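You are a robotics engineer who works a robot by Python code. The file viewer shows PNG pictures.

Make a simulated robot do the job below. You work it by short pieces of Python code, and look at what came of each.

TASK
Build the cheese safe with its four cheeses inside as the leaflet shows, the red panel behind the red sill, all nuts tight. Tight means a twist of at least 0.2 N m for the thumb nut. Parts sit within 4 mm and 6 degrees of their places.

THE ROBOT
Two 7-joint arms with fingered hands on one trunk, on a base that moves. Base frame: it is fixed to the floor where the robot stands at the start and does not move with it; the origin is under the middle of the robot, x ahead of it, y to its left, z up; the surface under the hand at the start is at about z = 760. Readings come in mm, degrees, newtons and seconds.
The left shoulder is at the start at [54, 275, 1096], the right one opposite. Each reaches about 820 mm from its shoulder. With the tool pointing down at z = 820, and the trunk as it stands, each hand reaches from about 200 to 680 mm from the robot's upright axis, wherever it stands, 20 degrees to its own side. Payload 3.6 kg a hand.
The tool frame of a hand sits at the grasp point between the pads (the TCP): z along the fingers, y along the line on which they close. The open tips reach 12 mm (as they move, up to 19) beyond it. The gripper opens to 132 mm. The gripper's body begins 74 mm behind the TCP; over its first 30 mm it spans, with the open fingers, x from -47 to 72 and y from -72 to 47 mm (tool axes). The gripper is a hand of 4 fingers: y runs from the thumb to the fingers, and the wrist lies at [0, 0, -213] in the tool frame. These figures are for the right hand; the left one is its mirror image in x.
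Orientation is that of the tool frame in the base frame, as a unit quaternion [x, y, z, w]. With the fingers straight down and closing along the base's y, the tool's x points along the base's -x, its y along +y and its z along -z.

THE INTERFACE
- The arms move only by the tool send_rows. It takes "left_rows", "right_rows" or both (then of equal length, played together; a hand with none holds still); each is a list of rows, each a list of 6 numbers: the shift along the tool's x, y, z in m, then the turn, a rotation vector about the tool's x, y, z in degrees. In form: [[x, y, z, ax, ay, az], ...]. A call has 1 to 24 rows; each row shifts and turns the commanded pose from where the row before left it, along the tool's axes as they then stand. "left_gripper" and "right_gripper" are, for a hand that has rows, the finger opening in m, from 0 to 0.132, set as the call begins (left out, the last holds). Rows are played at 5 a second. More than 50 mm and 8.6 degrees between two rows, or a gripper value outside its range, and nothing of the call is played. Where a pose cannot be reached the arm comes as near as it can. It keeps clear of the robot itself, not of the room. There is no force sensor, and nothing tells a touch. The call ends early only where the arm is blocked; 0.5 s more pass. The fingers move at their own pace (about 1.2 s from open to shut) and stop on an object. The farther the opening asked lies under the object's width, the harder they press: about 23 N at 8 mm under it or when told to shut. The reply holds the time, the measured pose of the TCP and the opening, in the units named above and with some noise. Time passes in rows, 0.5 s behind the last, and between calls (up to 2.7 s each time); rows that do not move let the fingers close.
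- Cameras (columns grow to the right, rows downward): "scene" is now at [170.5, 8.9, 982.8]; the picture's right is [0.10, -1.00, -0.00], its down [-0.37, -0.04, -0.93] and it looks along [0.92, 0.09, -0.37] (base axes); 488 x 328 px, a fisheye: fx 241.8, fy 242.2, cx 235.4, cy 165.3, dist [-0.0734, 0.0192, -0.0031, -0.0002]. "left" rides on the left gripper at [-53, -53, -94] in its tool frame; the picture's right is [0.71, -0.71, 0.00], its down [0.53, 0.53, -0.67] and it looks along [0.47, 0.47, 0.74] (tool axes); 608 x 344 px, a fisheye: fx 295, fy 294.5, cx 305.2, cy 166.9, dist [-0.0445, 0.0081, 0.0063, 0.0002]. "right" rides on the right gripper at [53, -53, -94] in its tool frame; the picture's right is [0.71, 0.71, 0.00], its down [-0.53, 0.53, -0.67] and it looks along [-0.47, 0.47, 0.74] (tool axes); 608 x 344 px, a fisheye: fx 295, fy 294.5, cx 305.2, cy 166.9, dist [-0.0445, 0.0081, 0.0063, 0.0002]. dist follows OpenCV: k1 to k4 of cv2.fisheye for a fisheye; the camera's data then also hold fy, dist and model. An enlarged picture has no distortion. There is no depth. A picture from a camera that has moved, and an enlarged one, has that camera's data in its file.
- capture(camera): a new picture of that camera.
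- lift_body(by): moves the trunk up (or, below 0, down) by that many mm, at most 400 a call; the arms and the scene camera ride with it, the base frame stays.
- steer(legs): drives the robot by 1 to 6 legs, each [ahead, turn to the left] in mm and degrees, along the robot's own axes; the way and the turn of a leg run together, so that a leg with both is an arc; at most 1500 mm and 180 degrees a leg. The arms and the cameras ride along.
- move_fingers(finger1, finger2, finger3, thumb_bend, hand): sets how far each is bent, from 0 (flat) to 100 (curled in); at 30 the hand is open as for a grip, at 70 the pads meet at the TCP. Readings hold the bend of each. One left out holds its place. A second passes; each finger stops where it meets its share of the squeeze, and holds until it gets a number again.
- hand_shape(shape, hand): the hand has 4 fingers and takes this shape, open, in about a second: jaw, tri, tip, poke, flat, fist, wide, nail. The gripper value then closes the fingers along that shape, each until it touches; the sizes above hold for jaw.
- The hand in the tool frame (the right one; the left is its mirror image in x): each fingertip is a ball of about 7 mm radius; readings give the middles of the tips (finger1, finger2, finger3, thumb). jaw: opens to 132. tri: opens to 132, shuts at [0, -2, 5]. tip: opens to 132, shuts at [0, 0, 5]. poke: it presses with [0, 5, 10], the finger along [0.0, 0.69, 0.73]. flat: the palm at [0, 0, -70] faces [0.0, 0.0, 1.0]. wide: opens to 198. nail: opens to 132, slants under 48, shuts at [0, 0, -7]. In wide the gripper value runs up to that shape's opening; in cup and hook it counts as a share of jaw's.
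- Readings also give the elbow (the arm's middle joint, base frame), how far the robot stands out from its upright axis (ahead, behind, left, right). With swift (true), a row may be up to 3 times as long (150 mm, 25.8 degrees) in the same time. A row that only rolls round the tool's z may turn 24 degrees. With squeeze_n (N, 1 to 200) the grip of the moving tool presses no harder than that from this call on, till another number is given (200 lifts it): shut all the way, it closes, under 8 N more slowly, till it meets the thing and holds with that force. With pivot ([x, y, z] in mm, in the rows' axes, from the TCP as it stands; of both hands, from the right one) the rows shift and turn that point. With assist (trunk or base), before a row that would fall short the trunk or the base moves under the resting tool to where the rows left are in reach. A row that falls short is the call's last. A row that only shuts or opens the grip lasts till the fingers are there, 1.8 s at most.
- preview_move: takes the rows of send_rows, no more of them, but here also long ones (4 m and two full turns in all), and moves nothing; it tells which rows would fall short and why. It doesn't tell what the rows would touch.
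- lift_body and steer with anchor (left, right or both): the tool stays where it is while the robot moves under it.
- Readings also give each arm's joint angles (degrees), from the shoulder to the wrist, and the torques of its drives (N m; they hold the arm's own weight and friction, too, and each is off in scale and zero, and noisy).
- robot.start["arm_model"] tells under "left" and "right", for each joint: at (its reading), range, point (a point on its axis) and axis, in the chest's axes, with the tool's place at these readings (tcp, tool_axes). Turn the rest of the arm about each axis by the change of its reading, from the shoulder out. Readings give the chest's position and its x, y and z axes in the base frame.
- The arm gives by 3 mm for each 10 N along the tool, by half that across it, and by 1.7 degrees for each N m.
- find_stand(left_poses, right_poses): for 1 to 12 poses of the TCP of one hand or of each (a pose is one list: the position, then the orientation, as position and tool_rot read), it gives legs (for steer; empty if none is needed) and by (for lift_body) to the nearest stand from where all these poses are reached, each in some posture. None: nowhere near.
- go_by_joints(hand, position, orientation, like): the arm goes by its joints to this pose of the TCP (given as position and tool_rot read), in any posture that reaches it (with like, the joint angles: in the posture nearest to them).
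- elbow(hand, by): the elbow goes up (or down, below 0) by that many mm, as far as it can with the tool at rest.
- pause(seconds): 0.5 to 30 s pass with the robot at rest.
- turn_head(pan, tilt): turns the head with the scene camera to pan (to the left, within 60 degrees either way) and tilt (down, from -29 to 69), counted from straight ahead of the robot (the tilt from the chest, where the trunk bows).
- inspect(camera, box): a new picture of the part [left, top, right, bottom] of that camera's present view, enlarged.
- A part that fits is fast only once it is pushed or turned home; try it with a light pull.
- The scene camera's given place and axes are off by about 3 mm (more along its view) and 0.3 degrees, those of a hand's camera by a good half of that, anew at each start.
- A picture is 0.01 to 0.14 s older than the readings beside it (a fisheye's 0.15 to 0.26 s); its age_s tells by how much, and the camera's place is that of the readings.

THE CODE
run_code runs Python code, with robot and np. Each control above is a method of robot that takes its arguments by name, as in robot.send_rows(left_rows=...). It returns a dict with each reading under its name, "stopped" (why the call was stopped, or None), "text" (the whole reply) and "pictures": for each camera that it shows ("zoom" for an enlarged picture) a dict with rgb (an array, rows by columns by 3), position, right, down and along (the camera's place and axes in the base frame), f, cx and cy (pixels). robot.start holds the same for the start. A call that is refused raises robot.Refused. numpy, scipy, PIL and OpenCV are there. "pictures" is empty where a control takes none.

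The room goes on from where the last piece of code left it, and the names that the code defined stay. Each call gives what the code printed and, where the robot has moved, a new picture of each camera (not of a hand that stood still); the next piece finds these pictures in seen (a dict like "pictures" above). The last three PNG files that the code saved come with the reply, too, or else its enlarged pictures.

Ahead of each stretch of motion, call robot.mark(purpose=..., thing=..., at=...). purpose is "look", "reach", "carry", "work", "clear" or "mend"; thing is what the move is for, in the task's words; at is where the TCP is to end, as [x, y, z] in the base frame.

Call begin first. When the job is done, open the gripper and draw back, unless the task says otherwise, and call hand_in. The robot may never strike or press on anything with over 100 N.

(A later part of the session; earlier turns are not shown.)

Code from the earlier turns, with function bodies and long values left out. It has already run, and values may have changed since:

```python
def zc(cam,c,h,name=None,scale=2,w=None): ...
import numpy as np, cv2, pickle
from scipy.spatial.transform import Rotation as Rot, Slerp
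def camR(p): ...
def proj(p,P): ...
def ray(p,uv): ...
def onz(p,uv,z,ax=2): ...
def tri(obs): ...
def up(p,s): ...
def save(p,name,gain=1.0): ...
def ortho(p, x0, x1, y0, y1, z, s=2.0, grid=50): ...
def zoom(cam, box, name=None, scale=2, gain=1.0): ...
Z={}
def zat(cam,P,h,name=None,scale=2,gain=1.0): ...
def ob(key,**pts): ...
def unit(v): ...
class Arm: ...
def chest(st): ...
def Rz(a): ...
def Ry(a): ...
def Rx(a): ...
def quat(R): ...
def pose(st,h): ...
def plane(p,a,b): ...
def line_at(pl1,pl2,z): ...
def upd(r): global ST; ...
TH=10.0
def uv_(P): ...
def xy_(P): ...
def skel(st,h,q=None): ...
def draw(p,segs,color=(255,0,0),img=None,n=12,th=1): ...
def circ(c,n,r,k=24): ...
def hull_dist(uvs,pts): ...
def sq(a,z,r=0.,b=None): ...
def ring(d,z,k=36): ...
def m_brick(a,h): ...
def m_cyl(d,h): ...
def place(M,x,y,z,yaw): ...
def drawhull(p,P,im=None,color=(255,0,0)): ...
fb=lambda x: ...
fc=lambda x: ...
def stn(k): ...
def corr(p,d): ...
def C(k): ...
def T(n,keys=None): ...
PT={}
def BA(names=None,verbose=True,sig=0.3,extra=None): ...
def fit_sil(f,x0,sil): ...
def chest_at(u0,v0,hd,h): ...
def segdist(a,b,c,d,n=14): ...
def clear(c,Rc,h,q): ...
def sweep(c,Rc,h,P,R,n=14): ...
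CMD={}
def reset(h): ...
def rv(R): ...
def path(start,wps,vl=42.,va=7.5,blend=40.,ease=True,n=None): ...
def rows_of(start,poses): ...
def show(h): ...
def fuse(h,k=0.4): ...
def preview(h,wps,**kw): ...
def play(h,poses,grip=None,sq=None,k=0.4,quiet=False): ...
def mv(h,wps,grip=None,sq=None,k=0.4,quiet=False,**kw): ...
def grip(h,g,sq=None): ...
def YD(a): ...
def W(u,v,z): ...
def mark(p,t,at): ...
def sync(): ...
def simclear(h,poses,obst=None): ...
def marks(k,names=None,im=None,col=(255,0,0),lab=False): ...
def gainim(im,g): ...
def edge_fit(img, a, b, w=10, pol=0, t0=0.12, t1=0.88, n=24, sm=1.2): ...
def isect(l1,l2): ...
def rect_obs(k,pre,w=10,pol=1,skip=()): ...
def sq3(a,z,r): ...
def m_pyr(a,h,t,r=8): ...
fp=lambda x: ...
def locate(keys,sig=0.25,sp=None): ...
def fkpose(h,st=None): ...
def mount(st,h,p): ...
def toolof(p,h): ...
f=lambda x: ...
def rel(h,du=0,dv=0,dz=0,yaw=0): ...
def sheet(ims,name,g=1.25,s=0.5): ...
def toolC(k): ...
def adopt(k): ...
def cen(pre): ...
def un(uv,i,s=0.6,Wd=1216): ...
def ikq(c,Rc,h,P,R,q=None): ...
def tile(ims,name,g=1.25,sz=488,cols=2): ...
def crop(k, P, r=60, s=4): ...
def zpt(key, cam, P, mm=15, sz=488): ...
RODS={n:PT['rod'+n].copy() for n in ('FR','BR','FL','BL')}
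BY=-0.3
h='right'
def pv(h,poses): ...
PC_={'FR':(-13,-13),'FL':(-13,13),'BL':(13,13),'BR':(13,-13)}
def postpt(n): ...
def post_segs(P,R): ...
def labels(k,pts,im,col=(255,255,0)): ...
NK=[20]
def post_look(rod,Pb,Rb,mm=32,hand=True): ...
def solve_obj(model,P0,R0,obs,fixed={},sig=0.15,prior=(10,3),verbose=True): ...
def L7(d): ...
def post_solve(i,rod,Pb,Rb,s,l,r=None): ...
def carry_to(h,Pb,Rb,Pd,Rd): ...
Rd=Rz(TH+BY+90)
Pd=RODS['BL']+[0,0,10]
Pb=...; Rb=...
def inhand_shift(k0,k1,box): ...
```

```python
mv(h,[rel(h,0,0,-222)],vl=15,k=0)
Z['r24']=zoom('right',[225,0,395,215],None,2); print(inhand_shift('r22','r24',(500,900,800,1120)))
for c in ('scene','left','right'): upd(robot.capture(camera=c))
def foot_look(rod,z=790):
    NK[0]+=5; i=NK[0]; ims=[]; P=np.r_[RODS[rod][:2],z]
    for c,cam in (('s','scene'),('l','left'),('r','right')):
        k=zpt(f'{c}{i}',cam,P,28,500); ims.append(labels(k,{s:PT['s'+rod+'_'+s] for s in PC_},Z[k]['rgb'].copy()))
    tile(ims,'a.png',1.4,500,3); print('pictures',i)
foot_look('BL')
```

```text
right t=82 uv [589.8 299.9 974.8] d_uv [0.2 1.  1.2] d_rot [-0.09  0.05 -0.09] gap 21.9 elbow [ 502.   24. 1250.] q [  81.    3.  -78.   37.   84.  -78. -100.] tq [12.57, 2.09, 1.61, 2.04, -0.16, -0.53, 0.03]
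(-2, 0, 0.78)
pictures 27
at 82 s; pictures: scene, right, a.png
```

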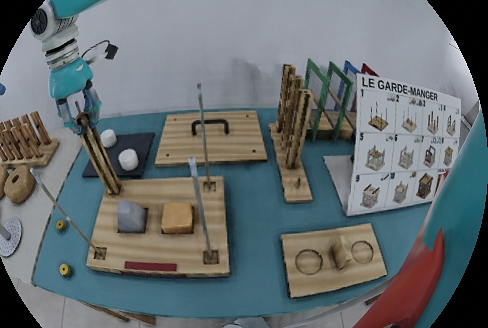

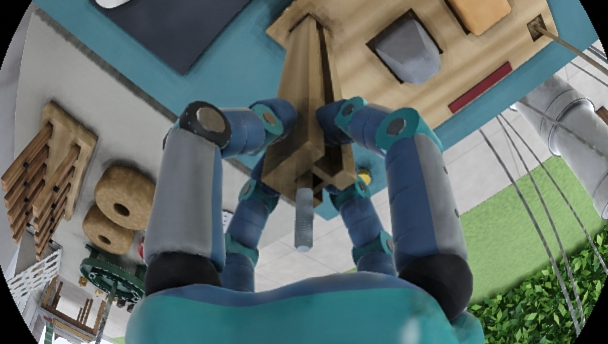

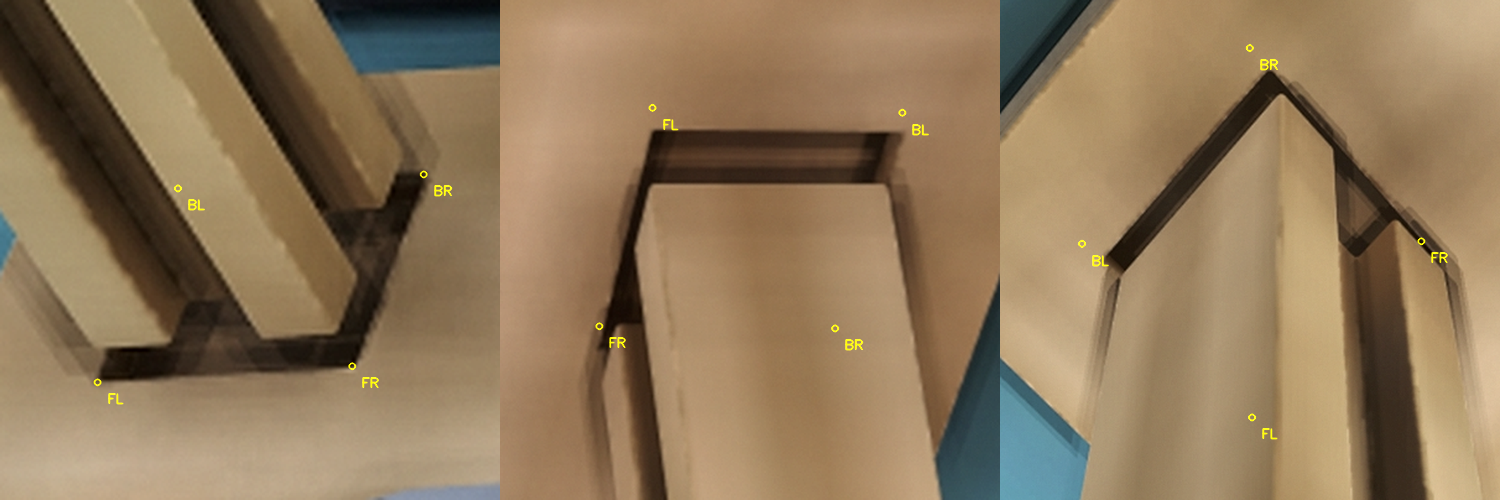

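```python
def foot_solve(i,rod,Rb,s,l,r,z=792):
    fx={'s'+c:np.r_[RODS[rod][:2],785.6]+Rz(TH+BY)@[PC_[c][0]*13.55/13,PC_[c][1]*13.55/13,0] for c in PC_}
    obs={}
    for c,o,dx in (('s',s,0),('l',l,500),('r',r,1000)):
        if o: obs[f'{c}{i}']={n:(uv[0]-dx,uv[1]) for n,uv in o.items()}
    P,R=solve_obj(postpt,np.r_[RODS[rod][:2],z],Rb,obs,fx,prior=(10,np.array([.3,.3,3])))
    y=np.degrees(np.arctan2(*uv_(R[:,0])[[1,0]]))-BY
    print('foot-socket',uv_(P-np.r_[RODS[rod][:2],785.6]),'yaw',round((y+45)%90-45,2)); return P,R
foot_solve(27,'BL',Rd,dict(bBL=(93,347),bFL=(335,334),bFR=(401,166),sFL=(98,381),sFR=(351,366),sBR=(423,173)),dict(bBL=(651,184),bBR=(888,184),sFL=(653,130),sBL=(904,132)),dict(bFR=(1281,92),bBR=(1121,277),bFL=(1446,272),sBR=(1270,69),sBL=(1101,263)));
```

```text
sd [0.1  0.1  0.16 0.28 0.36 0.24] off>0.35mm: [('s27', 'bBL', np.float64(0.41)), ('s27', 'bFR', np.float64(1.44))]
foot-socket [-1.1  -1.19  5.85] yaw 0.23
at 82 s; pictures: none, as the robot has not moved
```

```python
def swing(h,du,dv,dz=0,yaw=0,L=185.):
    P,R=CMD[h]; w=xy_([dv,-du,0])/L
    return P+[0,0,dz],Rz(yaw)@Rot.from_rotvec(w).as_matrix()@R
print(uv_(swing(h,1.3,1.4)[1][:,2]*185-CMD[h][1][:,2]*185))
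mv(h,[swing(h,1.3,1.4,-2.5,-.2)],k=0)
for c in ('scene','left','right'): upd(robot.capture(camera=c))
foot_look('BL')
```

```text
[1.3  1.4  0.04]
right t=83 uv [590.1 298.7 971.3] d_uv [ 0.5 -0.2  0.2] d_rot [-0.16  0.01  0.2 ] gap 21.9 elbow [ 504.   24. 1246.] q [ 81.   4. -78.  38.  83. -77. -99.] tq [12.87, 1.42, 1.64, 1.03, -0.19, -0.63, 0.0]
pictures 32
at 83 s; pictures: scene, a.png
```

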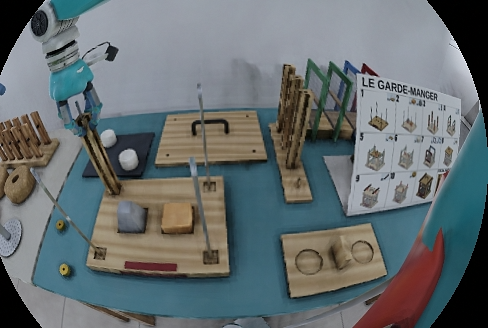

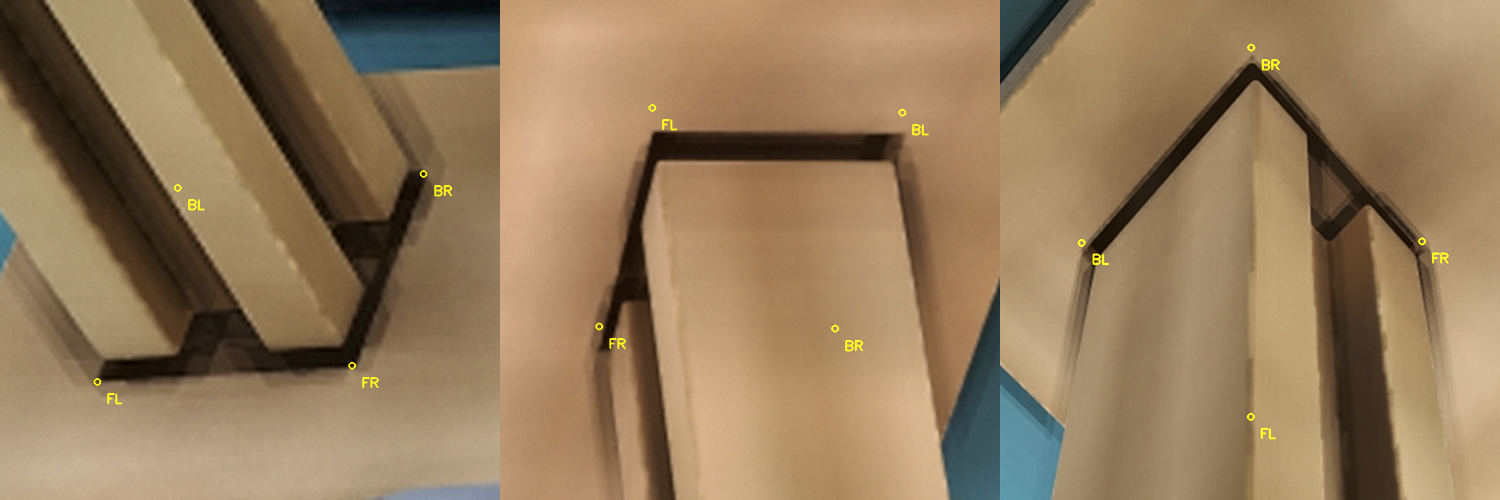

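```python
foot_solve(32,'BL',Rd,dict(bBL=(104,360),bFL=(347,347),sFL=(98,381),sFR=(351,366),sBR=(423,173)),dict(bBL=(658,160),bBR=(895,161),sFL=(653,131),sBL=(904,133)),dict(bFR=(1256,78),bBR=(1094,259),bFL=(1417,256),sBR=(1253,61),sBL=(1085,249)));
```

```text
sd [0.1  0.11 0.17 0.27 0.28 0.24] off>0.35mm: [('r32', 'bFR', np.float64(0.41)), ('r32', 'sBL', np.float64(0.36))]
foot-socket [-0.2  -0.58  2.88] yaw 0.41
at 83 s; pictures: none, as the robot has not moved
```

```python
P1,R1=swing(h,.2,.5,-1.5,-.3)
mv(h,[(P1,R1,1.5),(P1+[0,0,-6],R1,2.5)],k=0)
for c in ('scene','left','right'): upd(robot.capture(camera=c))
foot_look('BL')
```

```text
right t=84 uv [590.  299.7 967.9] d_uv [0.3 0.8 4.3] d_rot [-0.17 -0.1  -0.07] gap 22.4 elbow [ 503.   24. 1246.] q [  81.    3.  -78.   36.   83.  -77. -100.] tq [9.01, 0.49, 0.69, 1.32, -0.12, -0.29, 0.0]
pictures 37
at 85 s; pictures: scene, a.png
```

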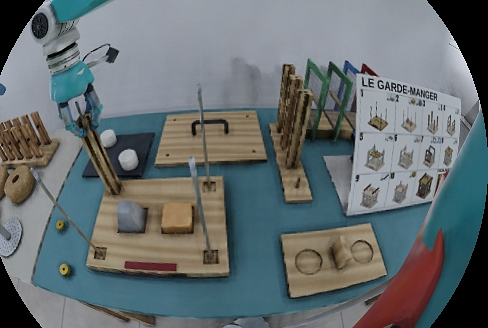

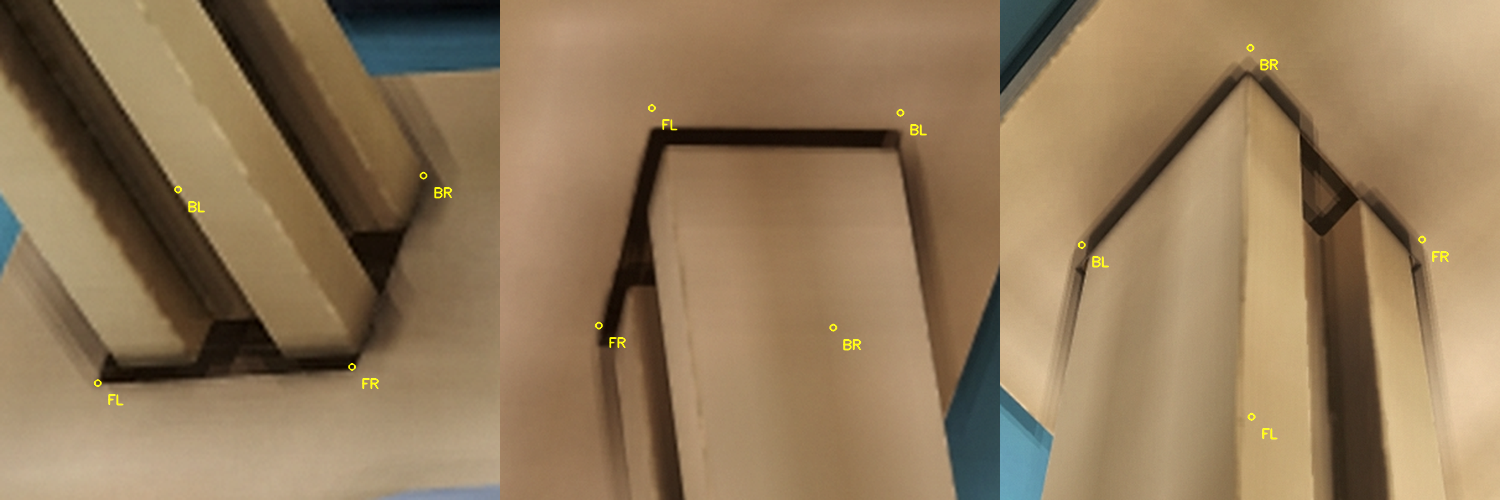

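```python
foot_solve(37,'BL',Rd,dict(bBL=(117,367),bFL=(356,353),sFL=(98,382),sFR=(351,367)),dict(bBL=(665,145),bBR=(899,148),sFL=(653,129),sBL=(903,131)),dict(bFR=(1248,72),bBR=(1087,257),bFL=(1409,253)));
```

```text
sd [0.14 0.14 0.19 0.28 0.28 0.25] off>0.35mm: []
foot-socket [ 0.82 -1.07  0.56] yaw -0.2
at 85 s; pictures: none, as the robot has not moved
```

```python
P1,R1=rel(h,0,0,2.8); CM=CMD[h]; CMD[h]=(P1,R1); P2,R2=swing(h,-1.3,1.8); CMD[h]=CM
play(h,[(P1,R1)]+path((P1,R1),[(P2,R2)],n=3),k=0)
for c in ('scene','left','right'): upd(robot.capture(camera=c))
foot_look('BL')
```

```text
right t=86 uv [590.4 299.2 968.2] d_uv [0.8 0.3 1.8] d_rot [-0.18  0.1  -0.06] gap 22.5 elbow [ 503.   22. 1244.] q [ 80.   4. -77.  38.  83. -76. -99.] tq [11.5, 1.5, 1.32, 1.03, -0.19, -0.3, -0.01]
pictures 42
at 86 s; pictures: scene, a.png
```

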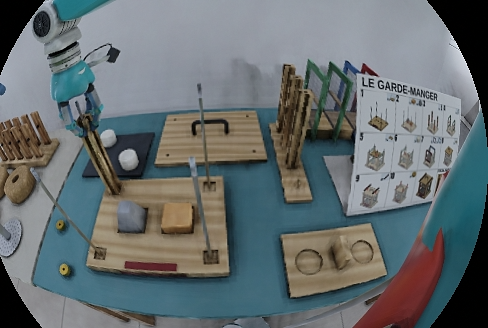

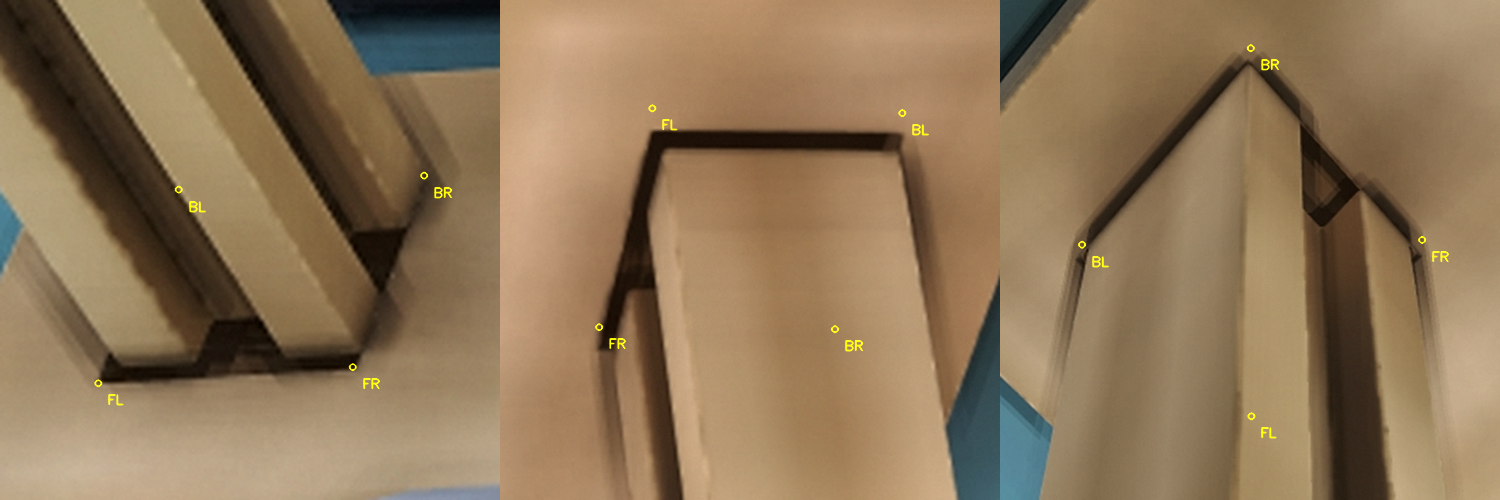

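```python
sync()
def top_look(rod,Pb,Rb,mm=36):
    NK[0]+=5; i=NK[0]; ims=[]; P=np.r_[RODS[rod][:2],1000]
    for c,cam in (('s','scene'),('l','left'),('r','right')):
        k=zpt(f'{c}{i}',cam,P,mm,500); ims.append(labels(k,{**{'t'+n:Pb+Rb@postpt('t'+n) for n in PC_},'rod':RODS[rod]},Z[k]['rgb'].copy()))
    tile(ims,'b.png',1.4,500,3); print('pictures',i)
top_look('BL',np.r_[RODS['BL'][:2],786],Rd)
Z['r50']=zoom('right',[260,140,360,260],'c.png',1.5,1.4)
```

```text
pictures 47
at 86 s; pictures: b.png, c.png
```

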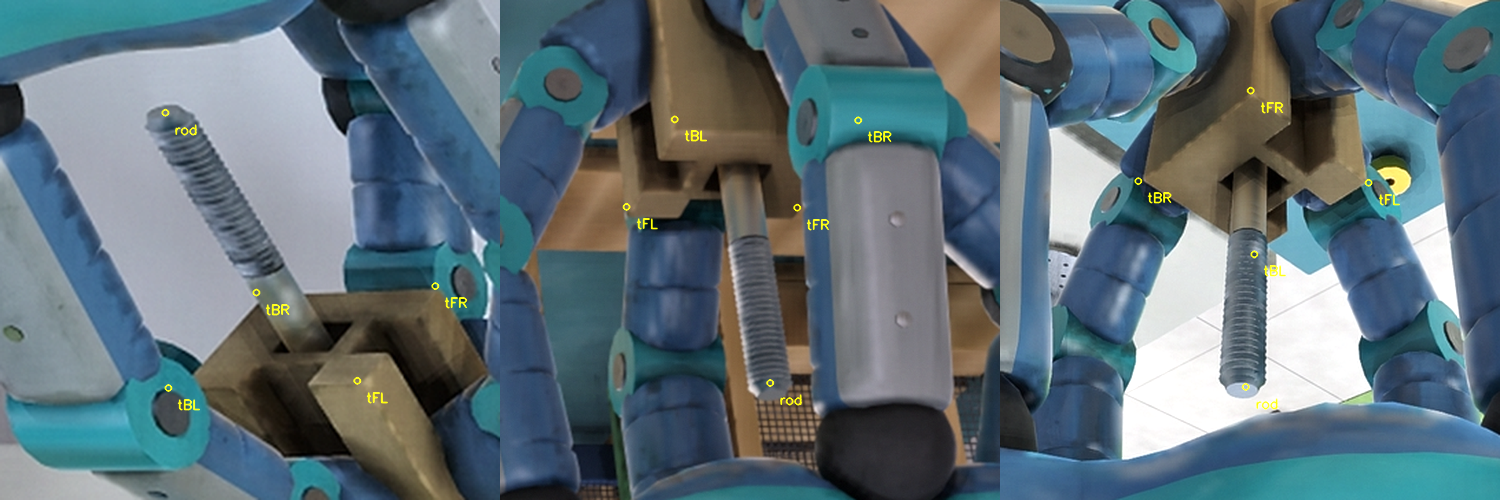

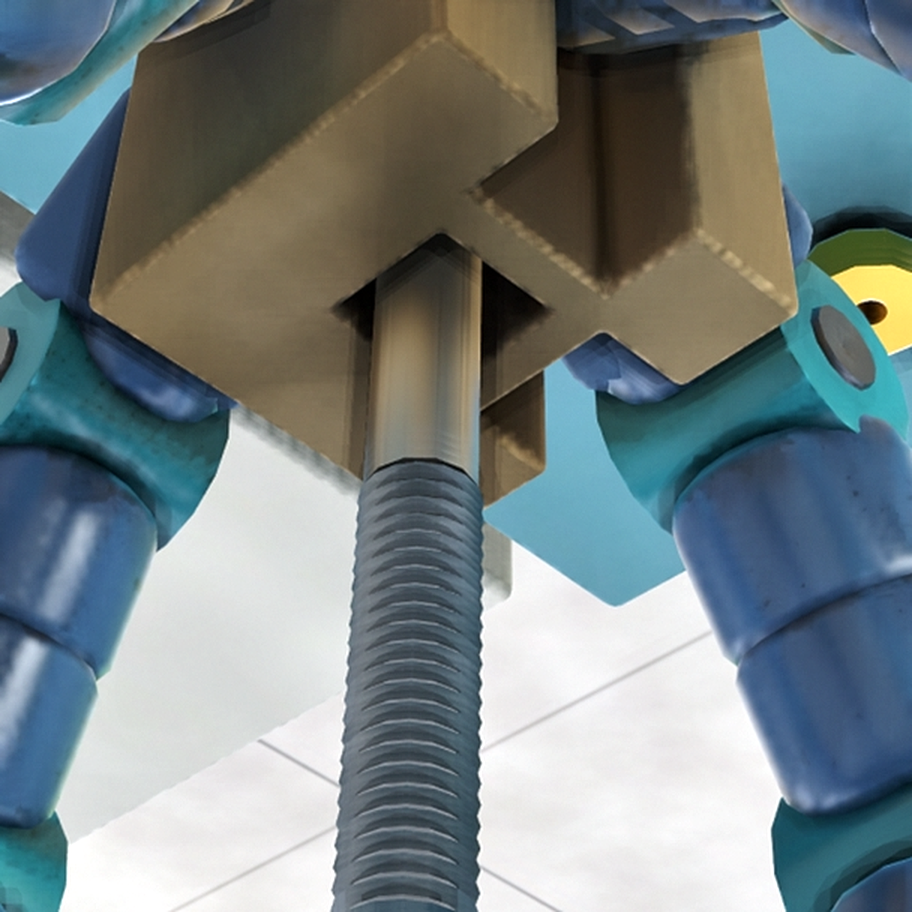

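```python
P1,R1=swing(h,0.3,-1.2,3.0)
mv(h,[(P1+xy_([-.2,1.3,0]),R1)],k=0,n=2)
for c in ('scene','left','right'): upd(robot.capture(camera=c))
foot_look('BL'); Z['r60']=zoom('right',[270,150,350,220],'c.png',1,1.4)
```

```text
right t=87 uv [591.5 299.  968.3] d_uv [ 2.  -1.2 -1.1] d_rot [ 0.03  0.2  -0.06] gap 21.9 elbow [ 505.   23. 1245.] q [  80.    4.  -77.   37.   83.  -77. -100.] tq [13.47, 1.45, 1.98, 1.18, -0.22, 0.12, -0.02]
pictures 52
at 87 s; pictures: scene, a.png, c.png
```

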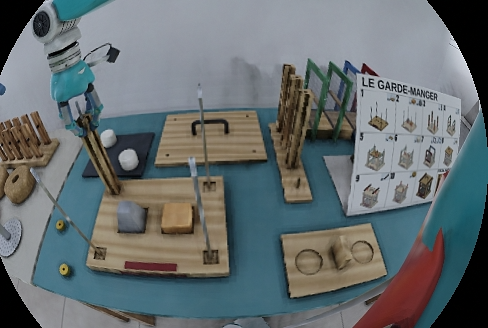

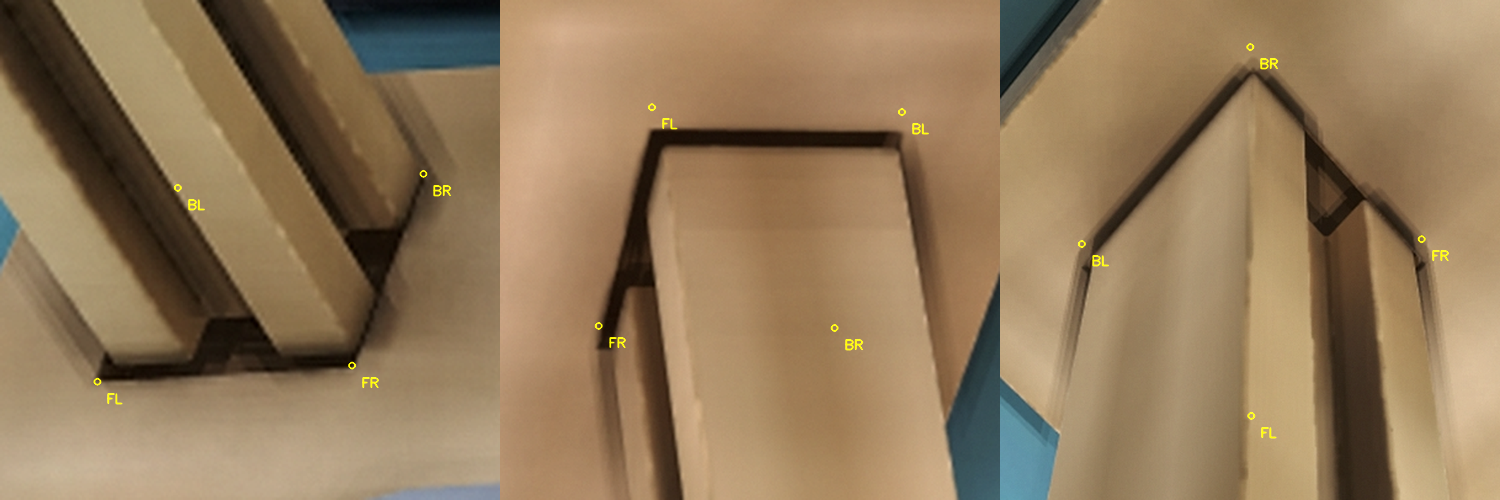

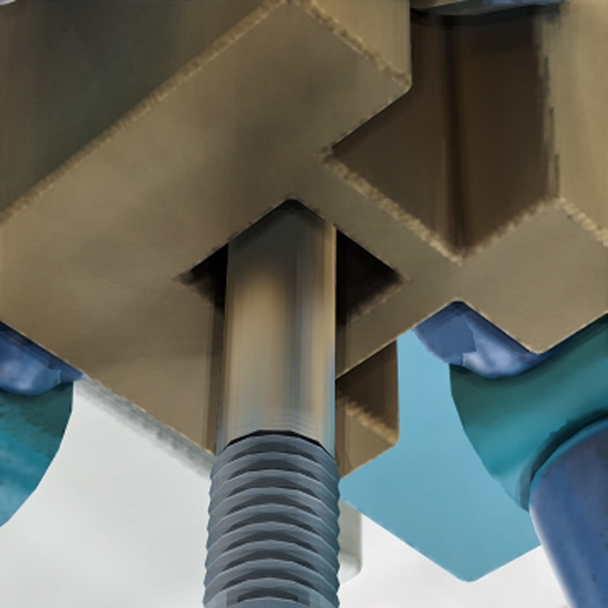

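```python
foot_solve(52,'BL',Rd,dict(bBL=(113,364),bFL=(349,352),sFL=(98,381),sFR=(351,366),sBR=(423,173)),dict(bBL=(663,146),bBR=(898,149),sFL=(653,129),sBL=(903,131)),dict(bFR=(1253,71),bBR=(1092,255),bFL=(1413,253)));
```

```text
sd [0.14 0.14 0.2  0.28 0.28 0.25] off>0.35mm: []
foot-socket [ 0.48 -0.81  1.04] yaw -0.48
at 87 s; pictures: none, as the robot has not moved
```

```python
mv(h,[rel(h,-.7,1.1,0,.4)],k=0,n=2)
for c in ('scene','left','right'): upd(robot.capture(camera=c))
foot_look('BL'); Z['r61']=zoom('right',[270,150,350,220],'c.png',1,1.4)
```

```text
right t=88 uv [589.8 300.7 969.4] d_uv [ 1.  -0.6 -0. ] d_rot [-0.04  0.29  0.02] gap 22.0 elbow [ 502.   24. 1245.] q [  81.    3.  -77.   37.   83.  -77. -100.] tq [13.48, 1.13, 2.07, 2.38, -0.01, 0.16, 0.0]
pictures 57
at 88 s; pictures: scene, a.png, c.png
```

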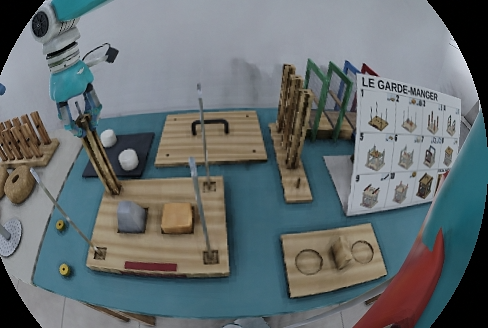

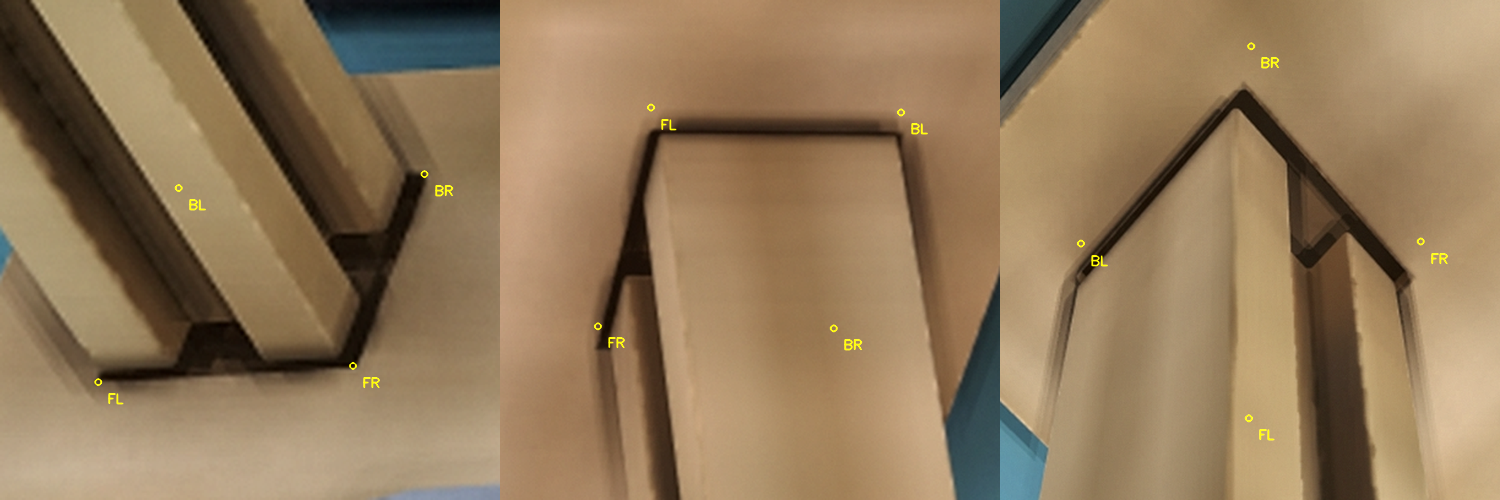

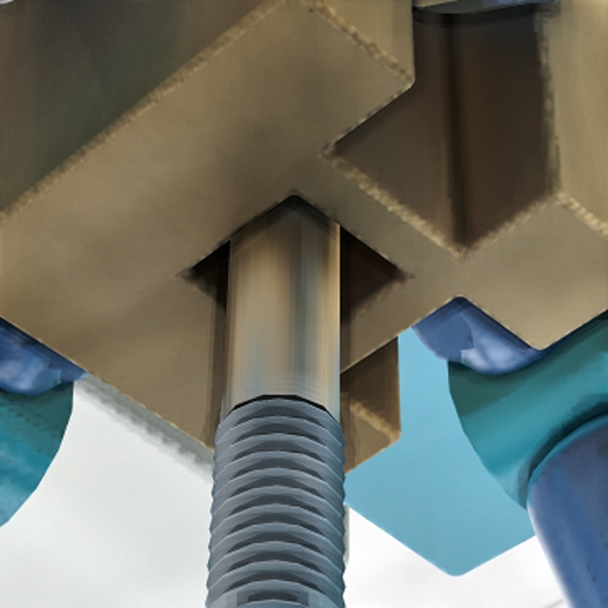

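```python
foot_solve(57,'BL',Rd,dict(bBL=(92,363),bFL=(332,356),sFL=(98,381),sFR=(351,366),sBR=(423,173)),dict(bBL=(659,135),bBR=(897,137),sFL=(653,129),sBL=(903,131)),dict(bFR=(1236,108),bBR=(1077,288),bFL=(1397,285),sBR=(1243,87)));
mv(h,[rel(h,0,-.6,0)],k=0,n=1)
for c in ('scene','left','right'): upd(robot.capture(camera=c))
foot_look('BL')
```

```text
sd [0.11 0.11 0.17 0.28 0.28 0.25] off>0.35mm: [('s57', 'bBL', np.float64(0.57))]
foot-socket [-0.11  0.98  1.54] yaw -0.02
right t=88 uv [589.7 300.7 969.4] d_uv [ 0.9 -0.  -0. ] d_rot [-0.04  0.29  0.02] gap 22.5 elbow [ 502.   24. 1245.] q [  81.    3.  -77.   37.   83.  -77. -100.] tq [13.34, 1.12, 2.14, 2.35, 0.01, 0.15, -0.01]
pictures 62
at 88 s; pictures: scene, a.png
```

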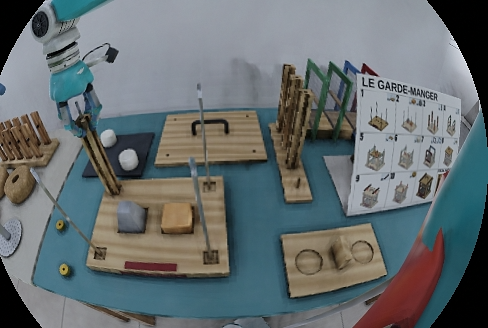

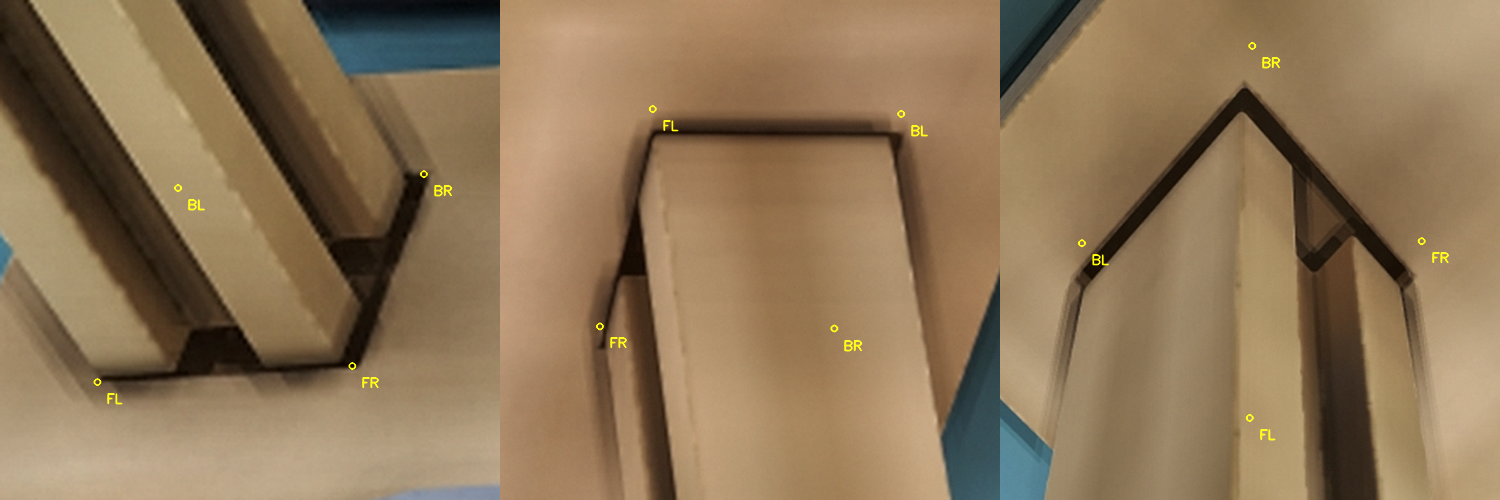

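```python
mv(h,[swing(h,.7,-.9)],k=0,n=1)
for c in ('scene','left','right'): upd(robot.capture(camera=c))
foot_look('BL')
```

```text
right t=89 uv [589.5 300.5 969.5] d_uv [ 0.8 -0.2  0.1] d_rot [0.19 0.02 0.18] gap 22.1 elbow [ 500.   23. 1243.] q [ 81.   3. -78.  38.  83. -77. -99.] tq [13.17, 0.91, 2.12, 2.4, 0.18, -0.24, -0.03]
pictures 67
at 89 s; pictures: scene, a.png
```

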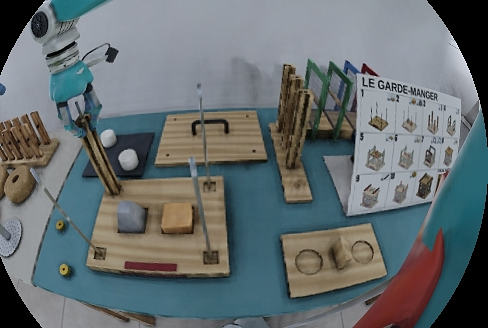

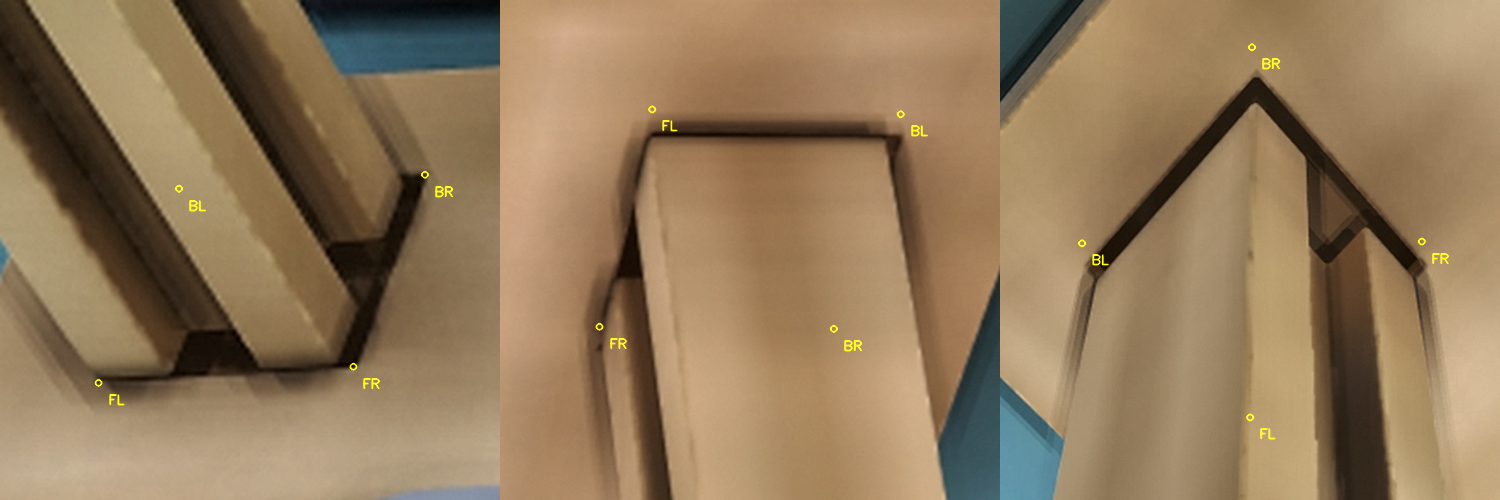

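```python
def wiggle(h,du,dv,z0,z1,A=3.5,n=24,L=185.,th0=-45,dth=25,lat=.15):
    P,R=CMD[h]; out=[]
    for k in range(1,n+1):
        r=A*np.sin(np.pi*k/2); th=np.radians(th0+dth*k); a,b=r*np.cos(th),r*np.sin(th); f=min(1,k/2)
        out.append((P+xy_([f*du+lat*a,f*dv+lat*b,z0+(z1-z0)*k/n]),Rot.from_rotvec(xy_([b,-a,0])/L).as_matrix()@R))
    return out
mark('work','the first post, into its socket',CMD[h][0]-[0,0,5])
play(h,wiggle(h,.7,-.5,0,-3.4,n=20),k=0)
for c in ('scene','left','right'): upd(robot.capture(camera=c))
foot_look('BL')
```

```text
right t=94 uv [589.8 298.6 969.2] d_uv [ 0.3 -1.6  3.2] d_rot [-0.12  0.21  0.26] gap 22.5 elbow [ 502.   21. 1243.] q [  80.    3.  -77.   36.   82.  -77. -100.] tq [11.51, 1.32, 1.46, 1.96, -0.06, -0.06, 0.0]
pictures 72
at 94 s; pictures: scene, a.png
```

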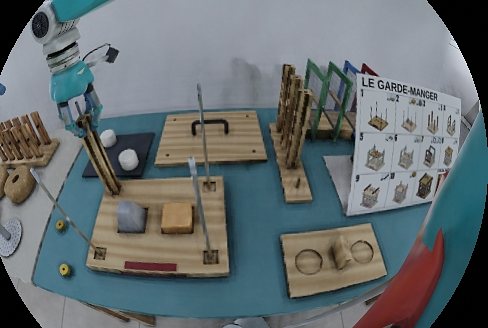

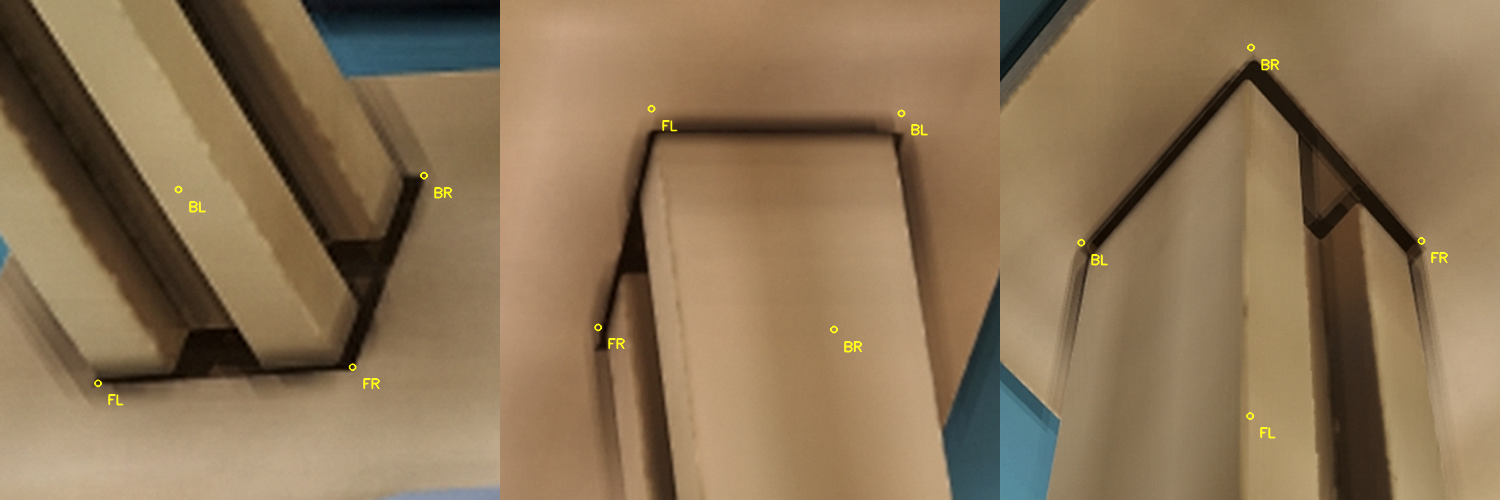

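```python
mark('mend','the first post, into its socket',CMD[h][0]-[0,0,2])
mv(h,[rel(h,0,0,2.6)],grip=34,k=0,n=2)
grip(h,0,sq=20)
for c in ('scene','left','right'): upd(robot.capture(camera=c))
foot_look('BL')
```

```text
right t=95 uv [589.7 298.9 969. ] d_uv [ 0.2 -1.2  0.4] d_rot [-0.02  0.45  0.18] gap 29.9 elbow [ 504.   26. 1242.] q [  80.    3.  -77.   36.   82.  -77. -100.] tq [13.04, 2.19, 1.71, 1.4, -0.29, -0.3, 0.0]
right t=96 uv [590.1 298.9 968.8] d_uv [ 0.6 -1.3  0.2] d_rot [-0.03  0.28  0.18] gap 24.5 elbow [ 504.   26. 1242.] q [  80.    3.  -77.   36.   82.  -77. -100.] tq [13.41, 1.81, 1.82, 1.59, -0.17, -0.12, -0.03]
  tips [[16.5, -0.1, 2.5], [-0.1, 15.8, 2.4], [-16.5, -0.1, 4.0], [0.3, -16.3, 3.7]] bend [65.0, 66.0, 65.0, 63.0]
pictures 77
at 96 s; pictures: scene, a.png
```

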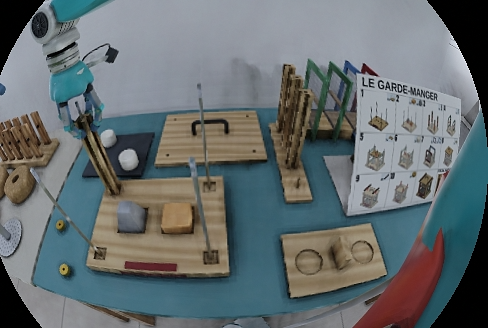

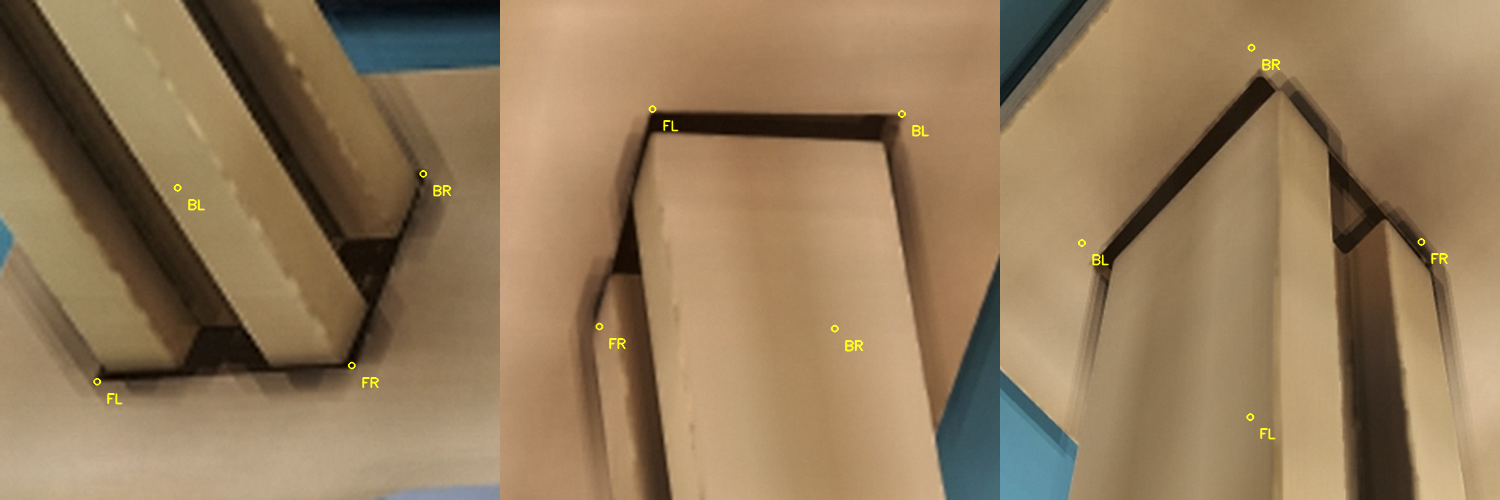

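```python
P,R=foot_solve(77,'BL',Rd,dict(bBL=(107,368),bFL=(342,365),sFL=(98,381),sFR=(351,366)),dict(bBL=(653,131),bBR=(884,141),sFL=(653,112),sBL=(902,115)),dict(bFR=(1281,91),bBR=(1113,266),bFL=(1436,273),sBR=(1261,74),sBL=(1092,262)))
def wswing(h,du,dv,dz=0,yaw=0,up=213.,L=185.):
    P,R=CMD[h]; D=Rot.from_rotvec(xy_([dv,-du,0])/(L+up)).as_matrix(); c=P+[0,0,up]
    return c+D@(P-c)+[0,0,dz],Rz(yaw)@D@R
```

```text
sd [0.11 0.1  0.17 0.27 0.28 0.26] off>0.35mm: [('s77', 'bBL', np.float64(0.63))]
foot-socket [-1.24 -0.99  1.7 ] yaw -1.81
at 96 s; pictures: none, as the robot has not moved
```

```python
P1,R1=rel(h,.6,.4,0,1.8)
play(h,[(P1,R1),(P1+[0,0,-1.2],R1),(P1+[0,0,-2.4],R1)],k=0)
for c in ('scene','left','right'): upd(robot.capture(camera=c))
foot_look('BL')
```

```text
right t=97 uv [590.8 299.1 966.6] d_uv [ 0.7 -1.5  0.4] d_rot [-0.09 -0.22 -0.16] gap 24.5 elbow [ 500.   24. 1245.] q [  80.    2.  -77.   36.   82.  -77. -102.] tq [12.34, 1.65, 1.48, 1.31, -0.26, -0.18, 0.0]
pictures 82
at 97 s; pictures: scene, a.png
```

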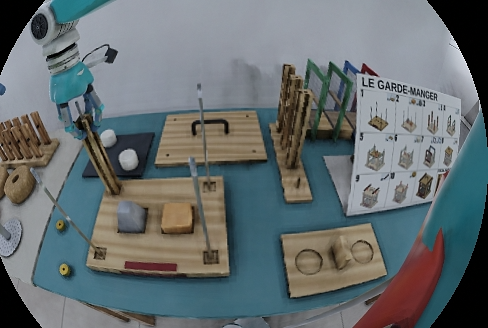

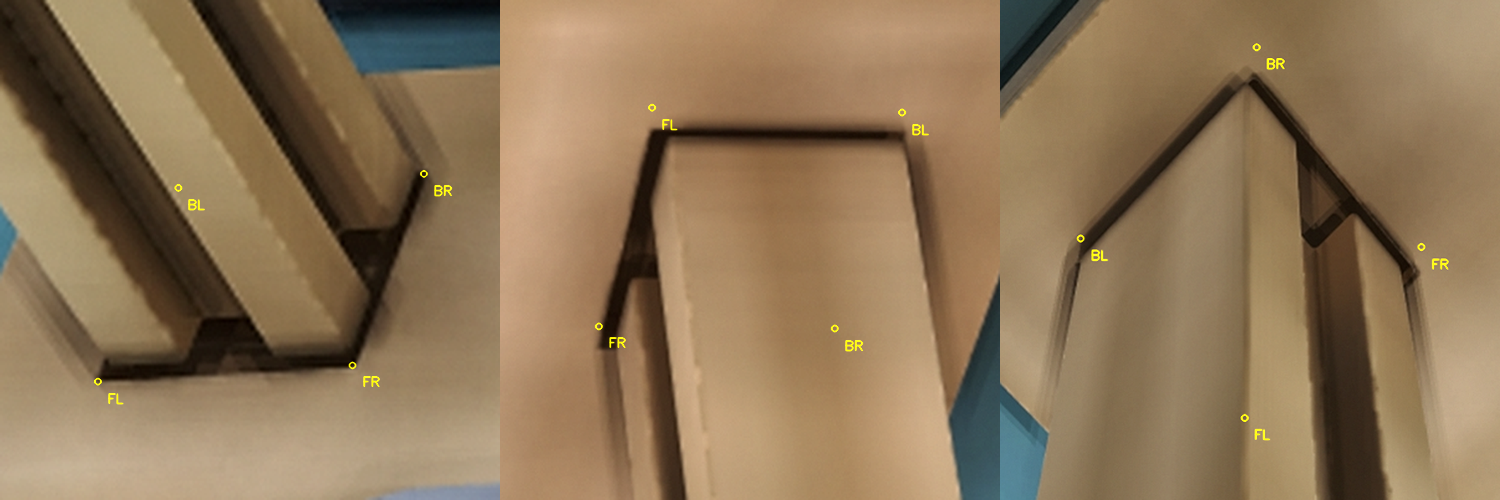

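```python
P,R=foot_solve(82,'BL',Rd,dict(bBL=(107,364),bFL=(347,354),sFL=(98,381),sFR=(351,366),sBR=(423,173)),dict(bBL=(669,137),bBR=(904,139),sFL=(653,129),sBL=(903,131)),dict(bFR=(1247,80),bBR=(1080,258),bFL=(1402,268)))
d=-uv_(P-RODS['BL'])[:2]; d=d/np.linalg.norm(d); print(d)
P0,R0=CMD[h]
play(h,[swing(h,*(d*a),dz) for a,dz in [(3,0),(6,-.2),(8,-.4),(8,-.6),(4,-.8),(0,-1)]],k=0)
for c in ('scene','left','right'): upd(robot.capture(camera=c))
foot_look('BL')
```

```text
sd [0.14 0.13 0.18 0.27 0.28 0.25] off>0.35mm: []
foot-socket [ 0.93 -0.03  0.46] yaw -0.44
[-1.    0.04]
right t=99 uv [589.4 300.2 966.8] d_uv [-0.7 -0.4  1.6] d_rot [0.45 0.39 0.01] gap 24.4 elbow [ 502.   25. 1242.] q [  80.    2.  -76.   36.   82.  -77. -102.] tq [11.12, 1.66, 1.24, 0.48, -0.41, -0.13, -0.03]
pictures 87
at 99 s; pictures: scene, a.png
```

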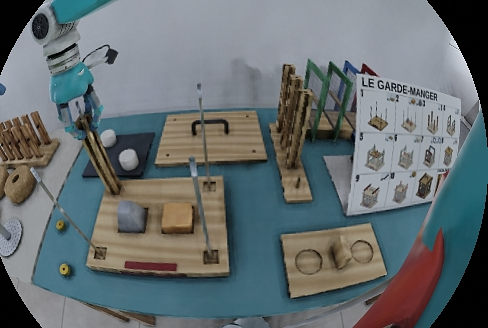

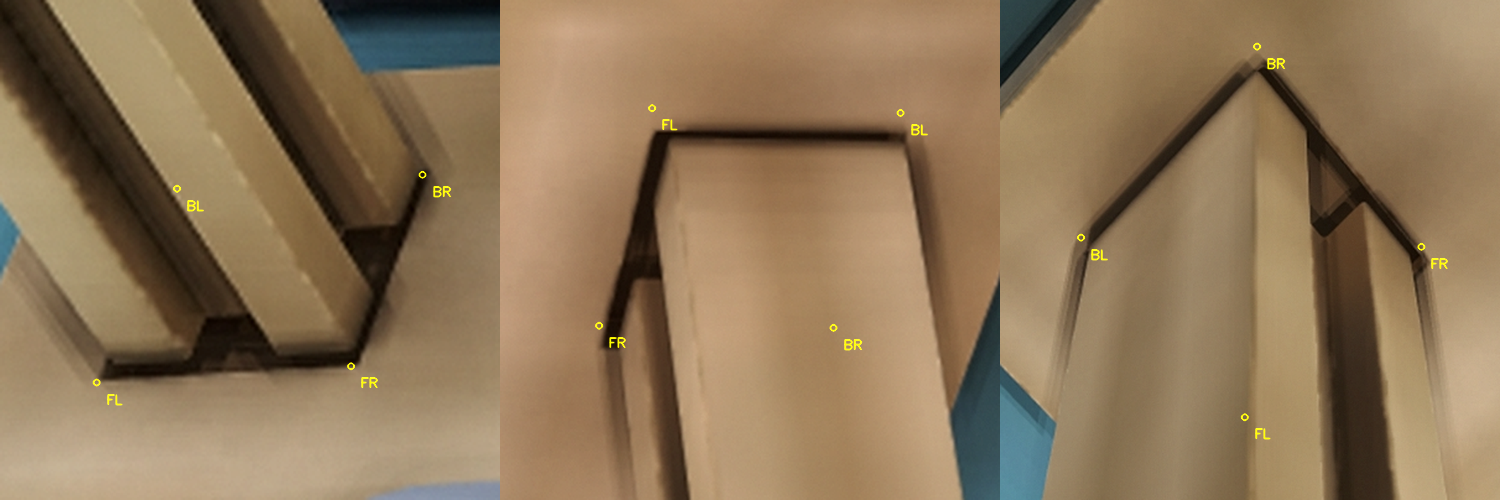

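```python
def twist(h,d,A=5,Y=3.,cycles=2,y0=0,dz=0,dzend=0):
    out=[swing(h,*(d*A*.6),dz,y0)]
    for c in range(cycles):
        for y in (Y,Y*.0,-Y,0): out.append(swing(h,*(d*A),dz,y0+y))
    out.append(swing(h,0,0,dz+dzend,y0)); return out
play(h,twist(h,np.array([-1.,0]),5,3.5,2,.4,0,-.5),k=0)
for c in ('scene','left','right'): upd(robot.capture(camera=c))
foot_look('BL')
```

```text
right t=101 uv [589.2 299.7 966.7] d_uv [-0.9 -0.9  2. ] d_rot [ 0.12  0.41 -0.14] gap 24.8 elbow [ 501.   24. 1245.] q [  81.    2.  -79.   35.   85.  -76. -103.] tq [12.09, 1.4, 1.0, 1.15, -0.44, -0.03, 0.02]
pictures 92
at 101 s; pictures: scene, a.png
```

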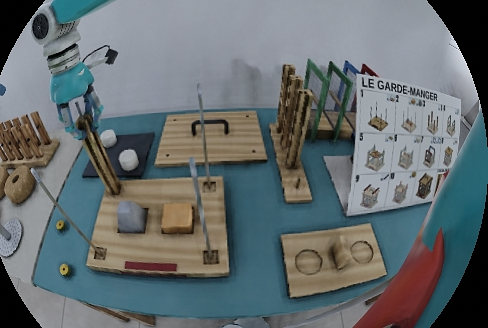

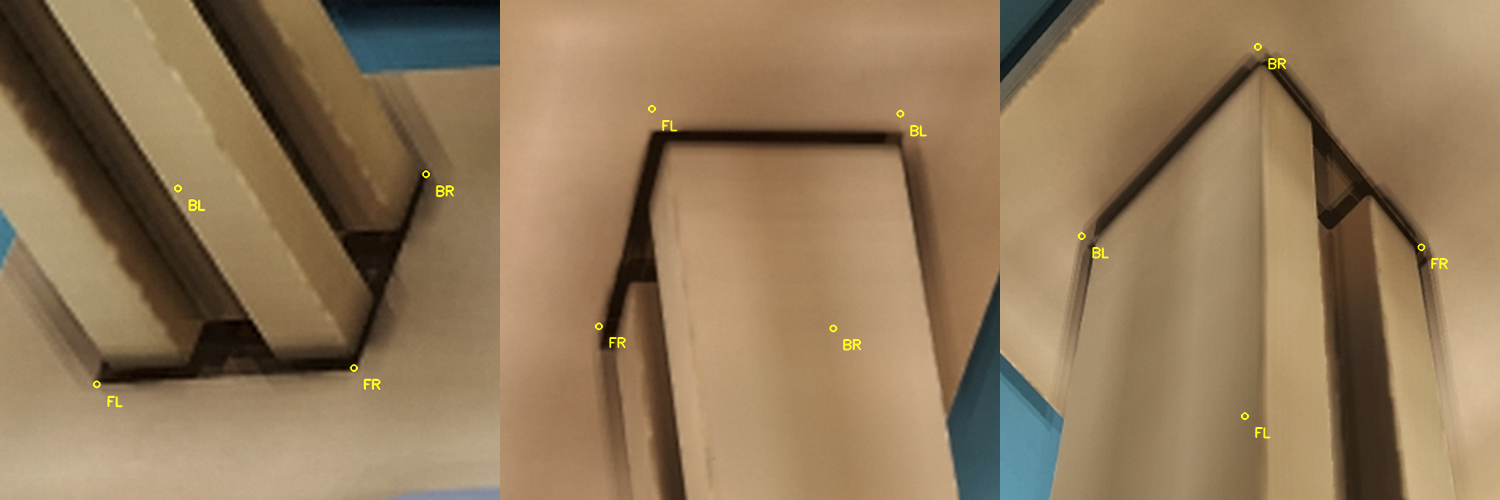

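```python
sync()
top_look('BL',np.r_[RODS['BL'][:2],785.6],Rd,30)
k=zpt('s99','scene',np.r_[RODS['BL'][:2],786]+xy_([-10,0,0]),18,700); k2=zpt('l99','left',np.r_[RODS['BL'][:2],786]+xy_([0,10,0]),18,700)
tile([gainim(Z[k]['rgb'],1.8),gainim(Z[k2]['rgb'],1.8)],'a.png',1.0,700)
```

```text
pictures 97
at 101 s; pictures: b.png, a.png
```

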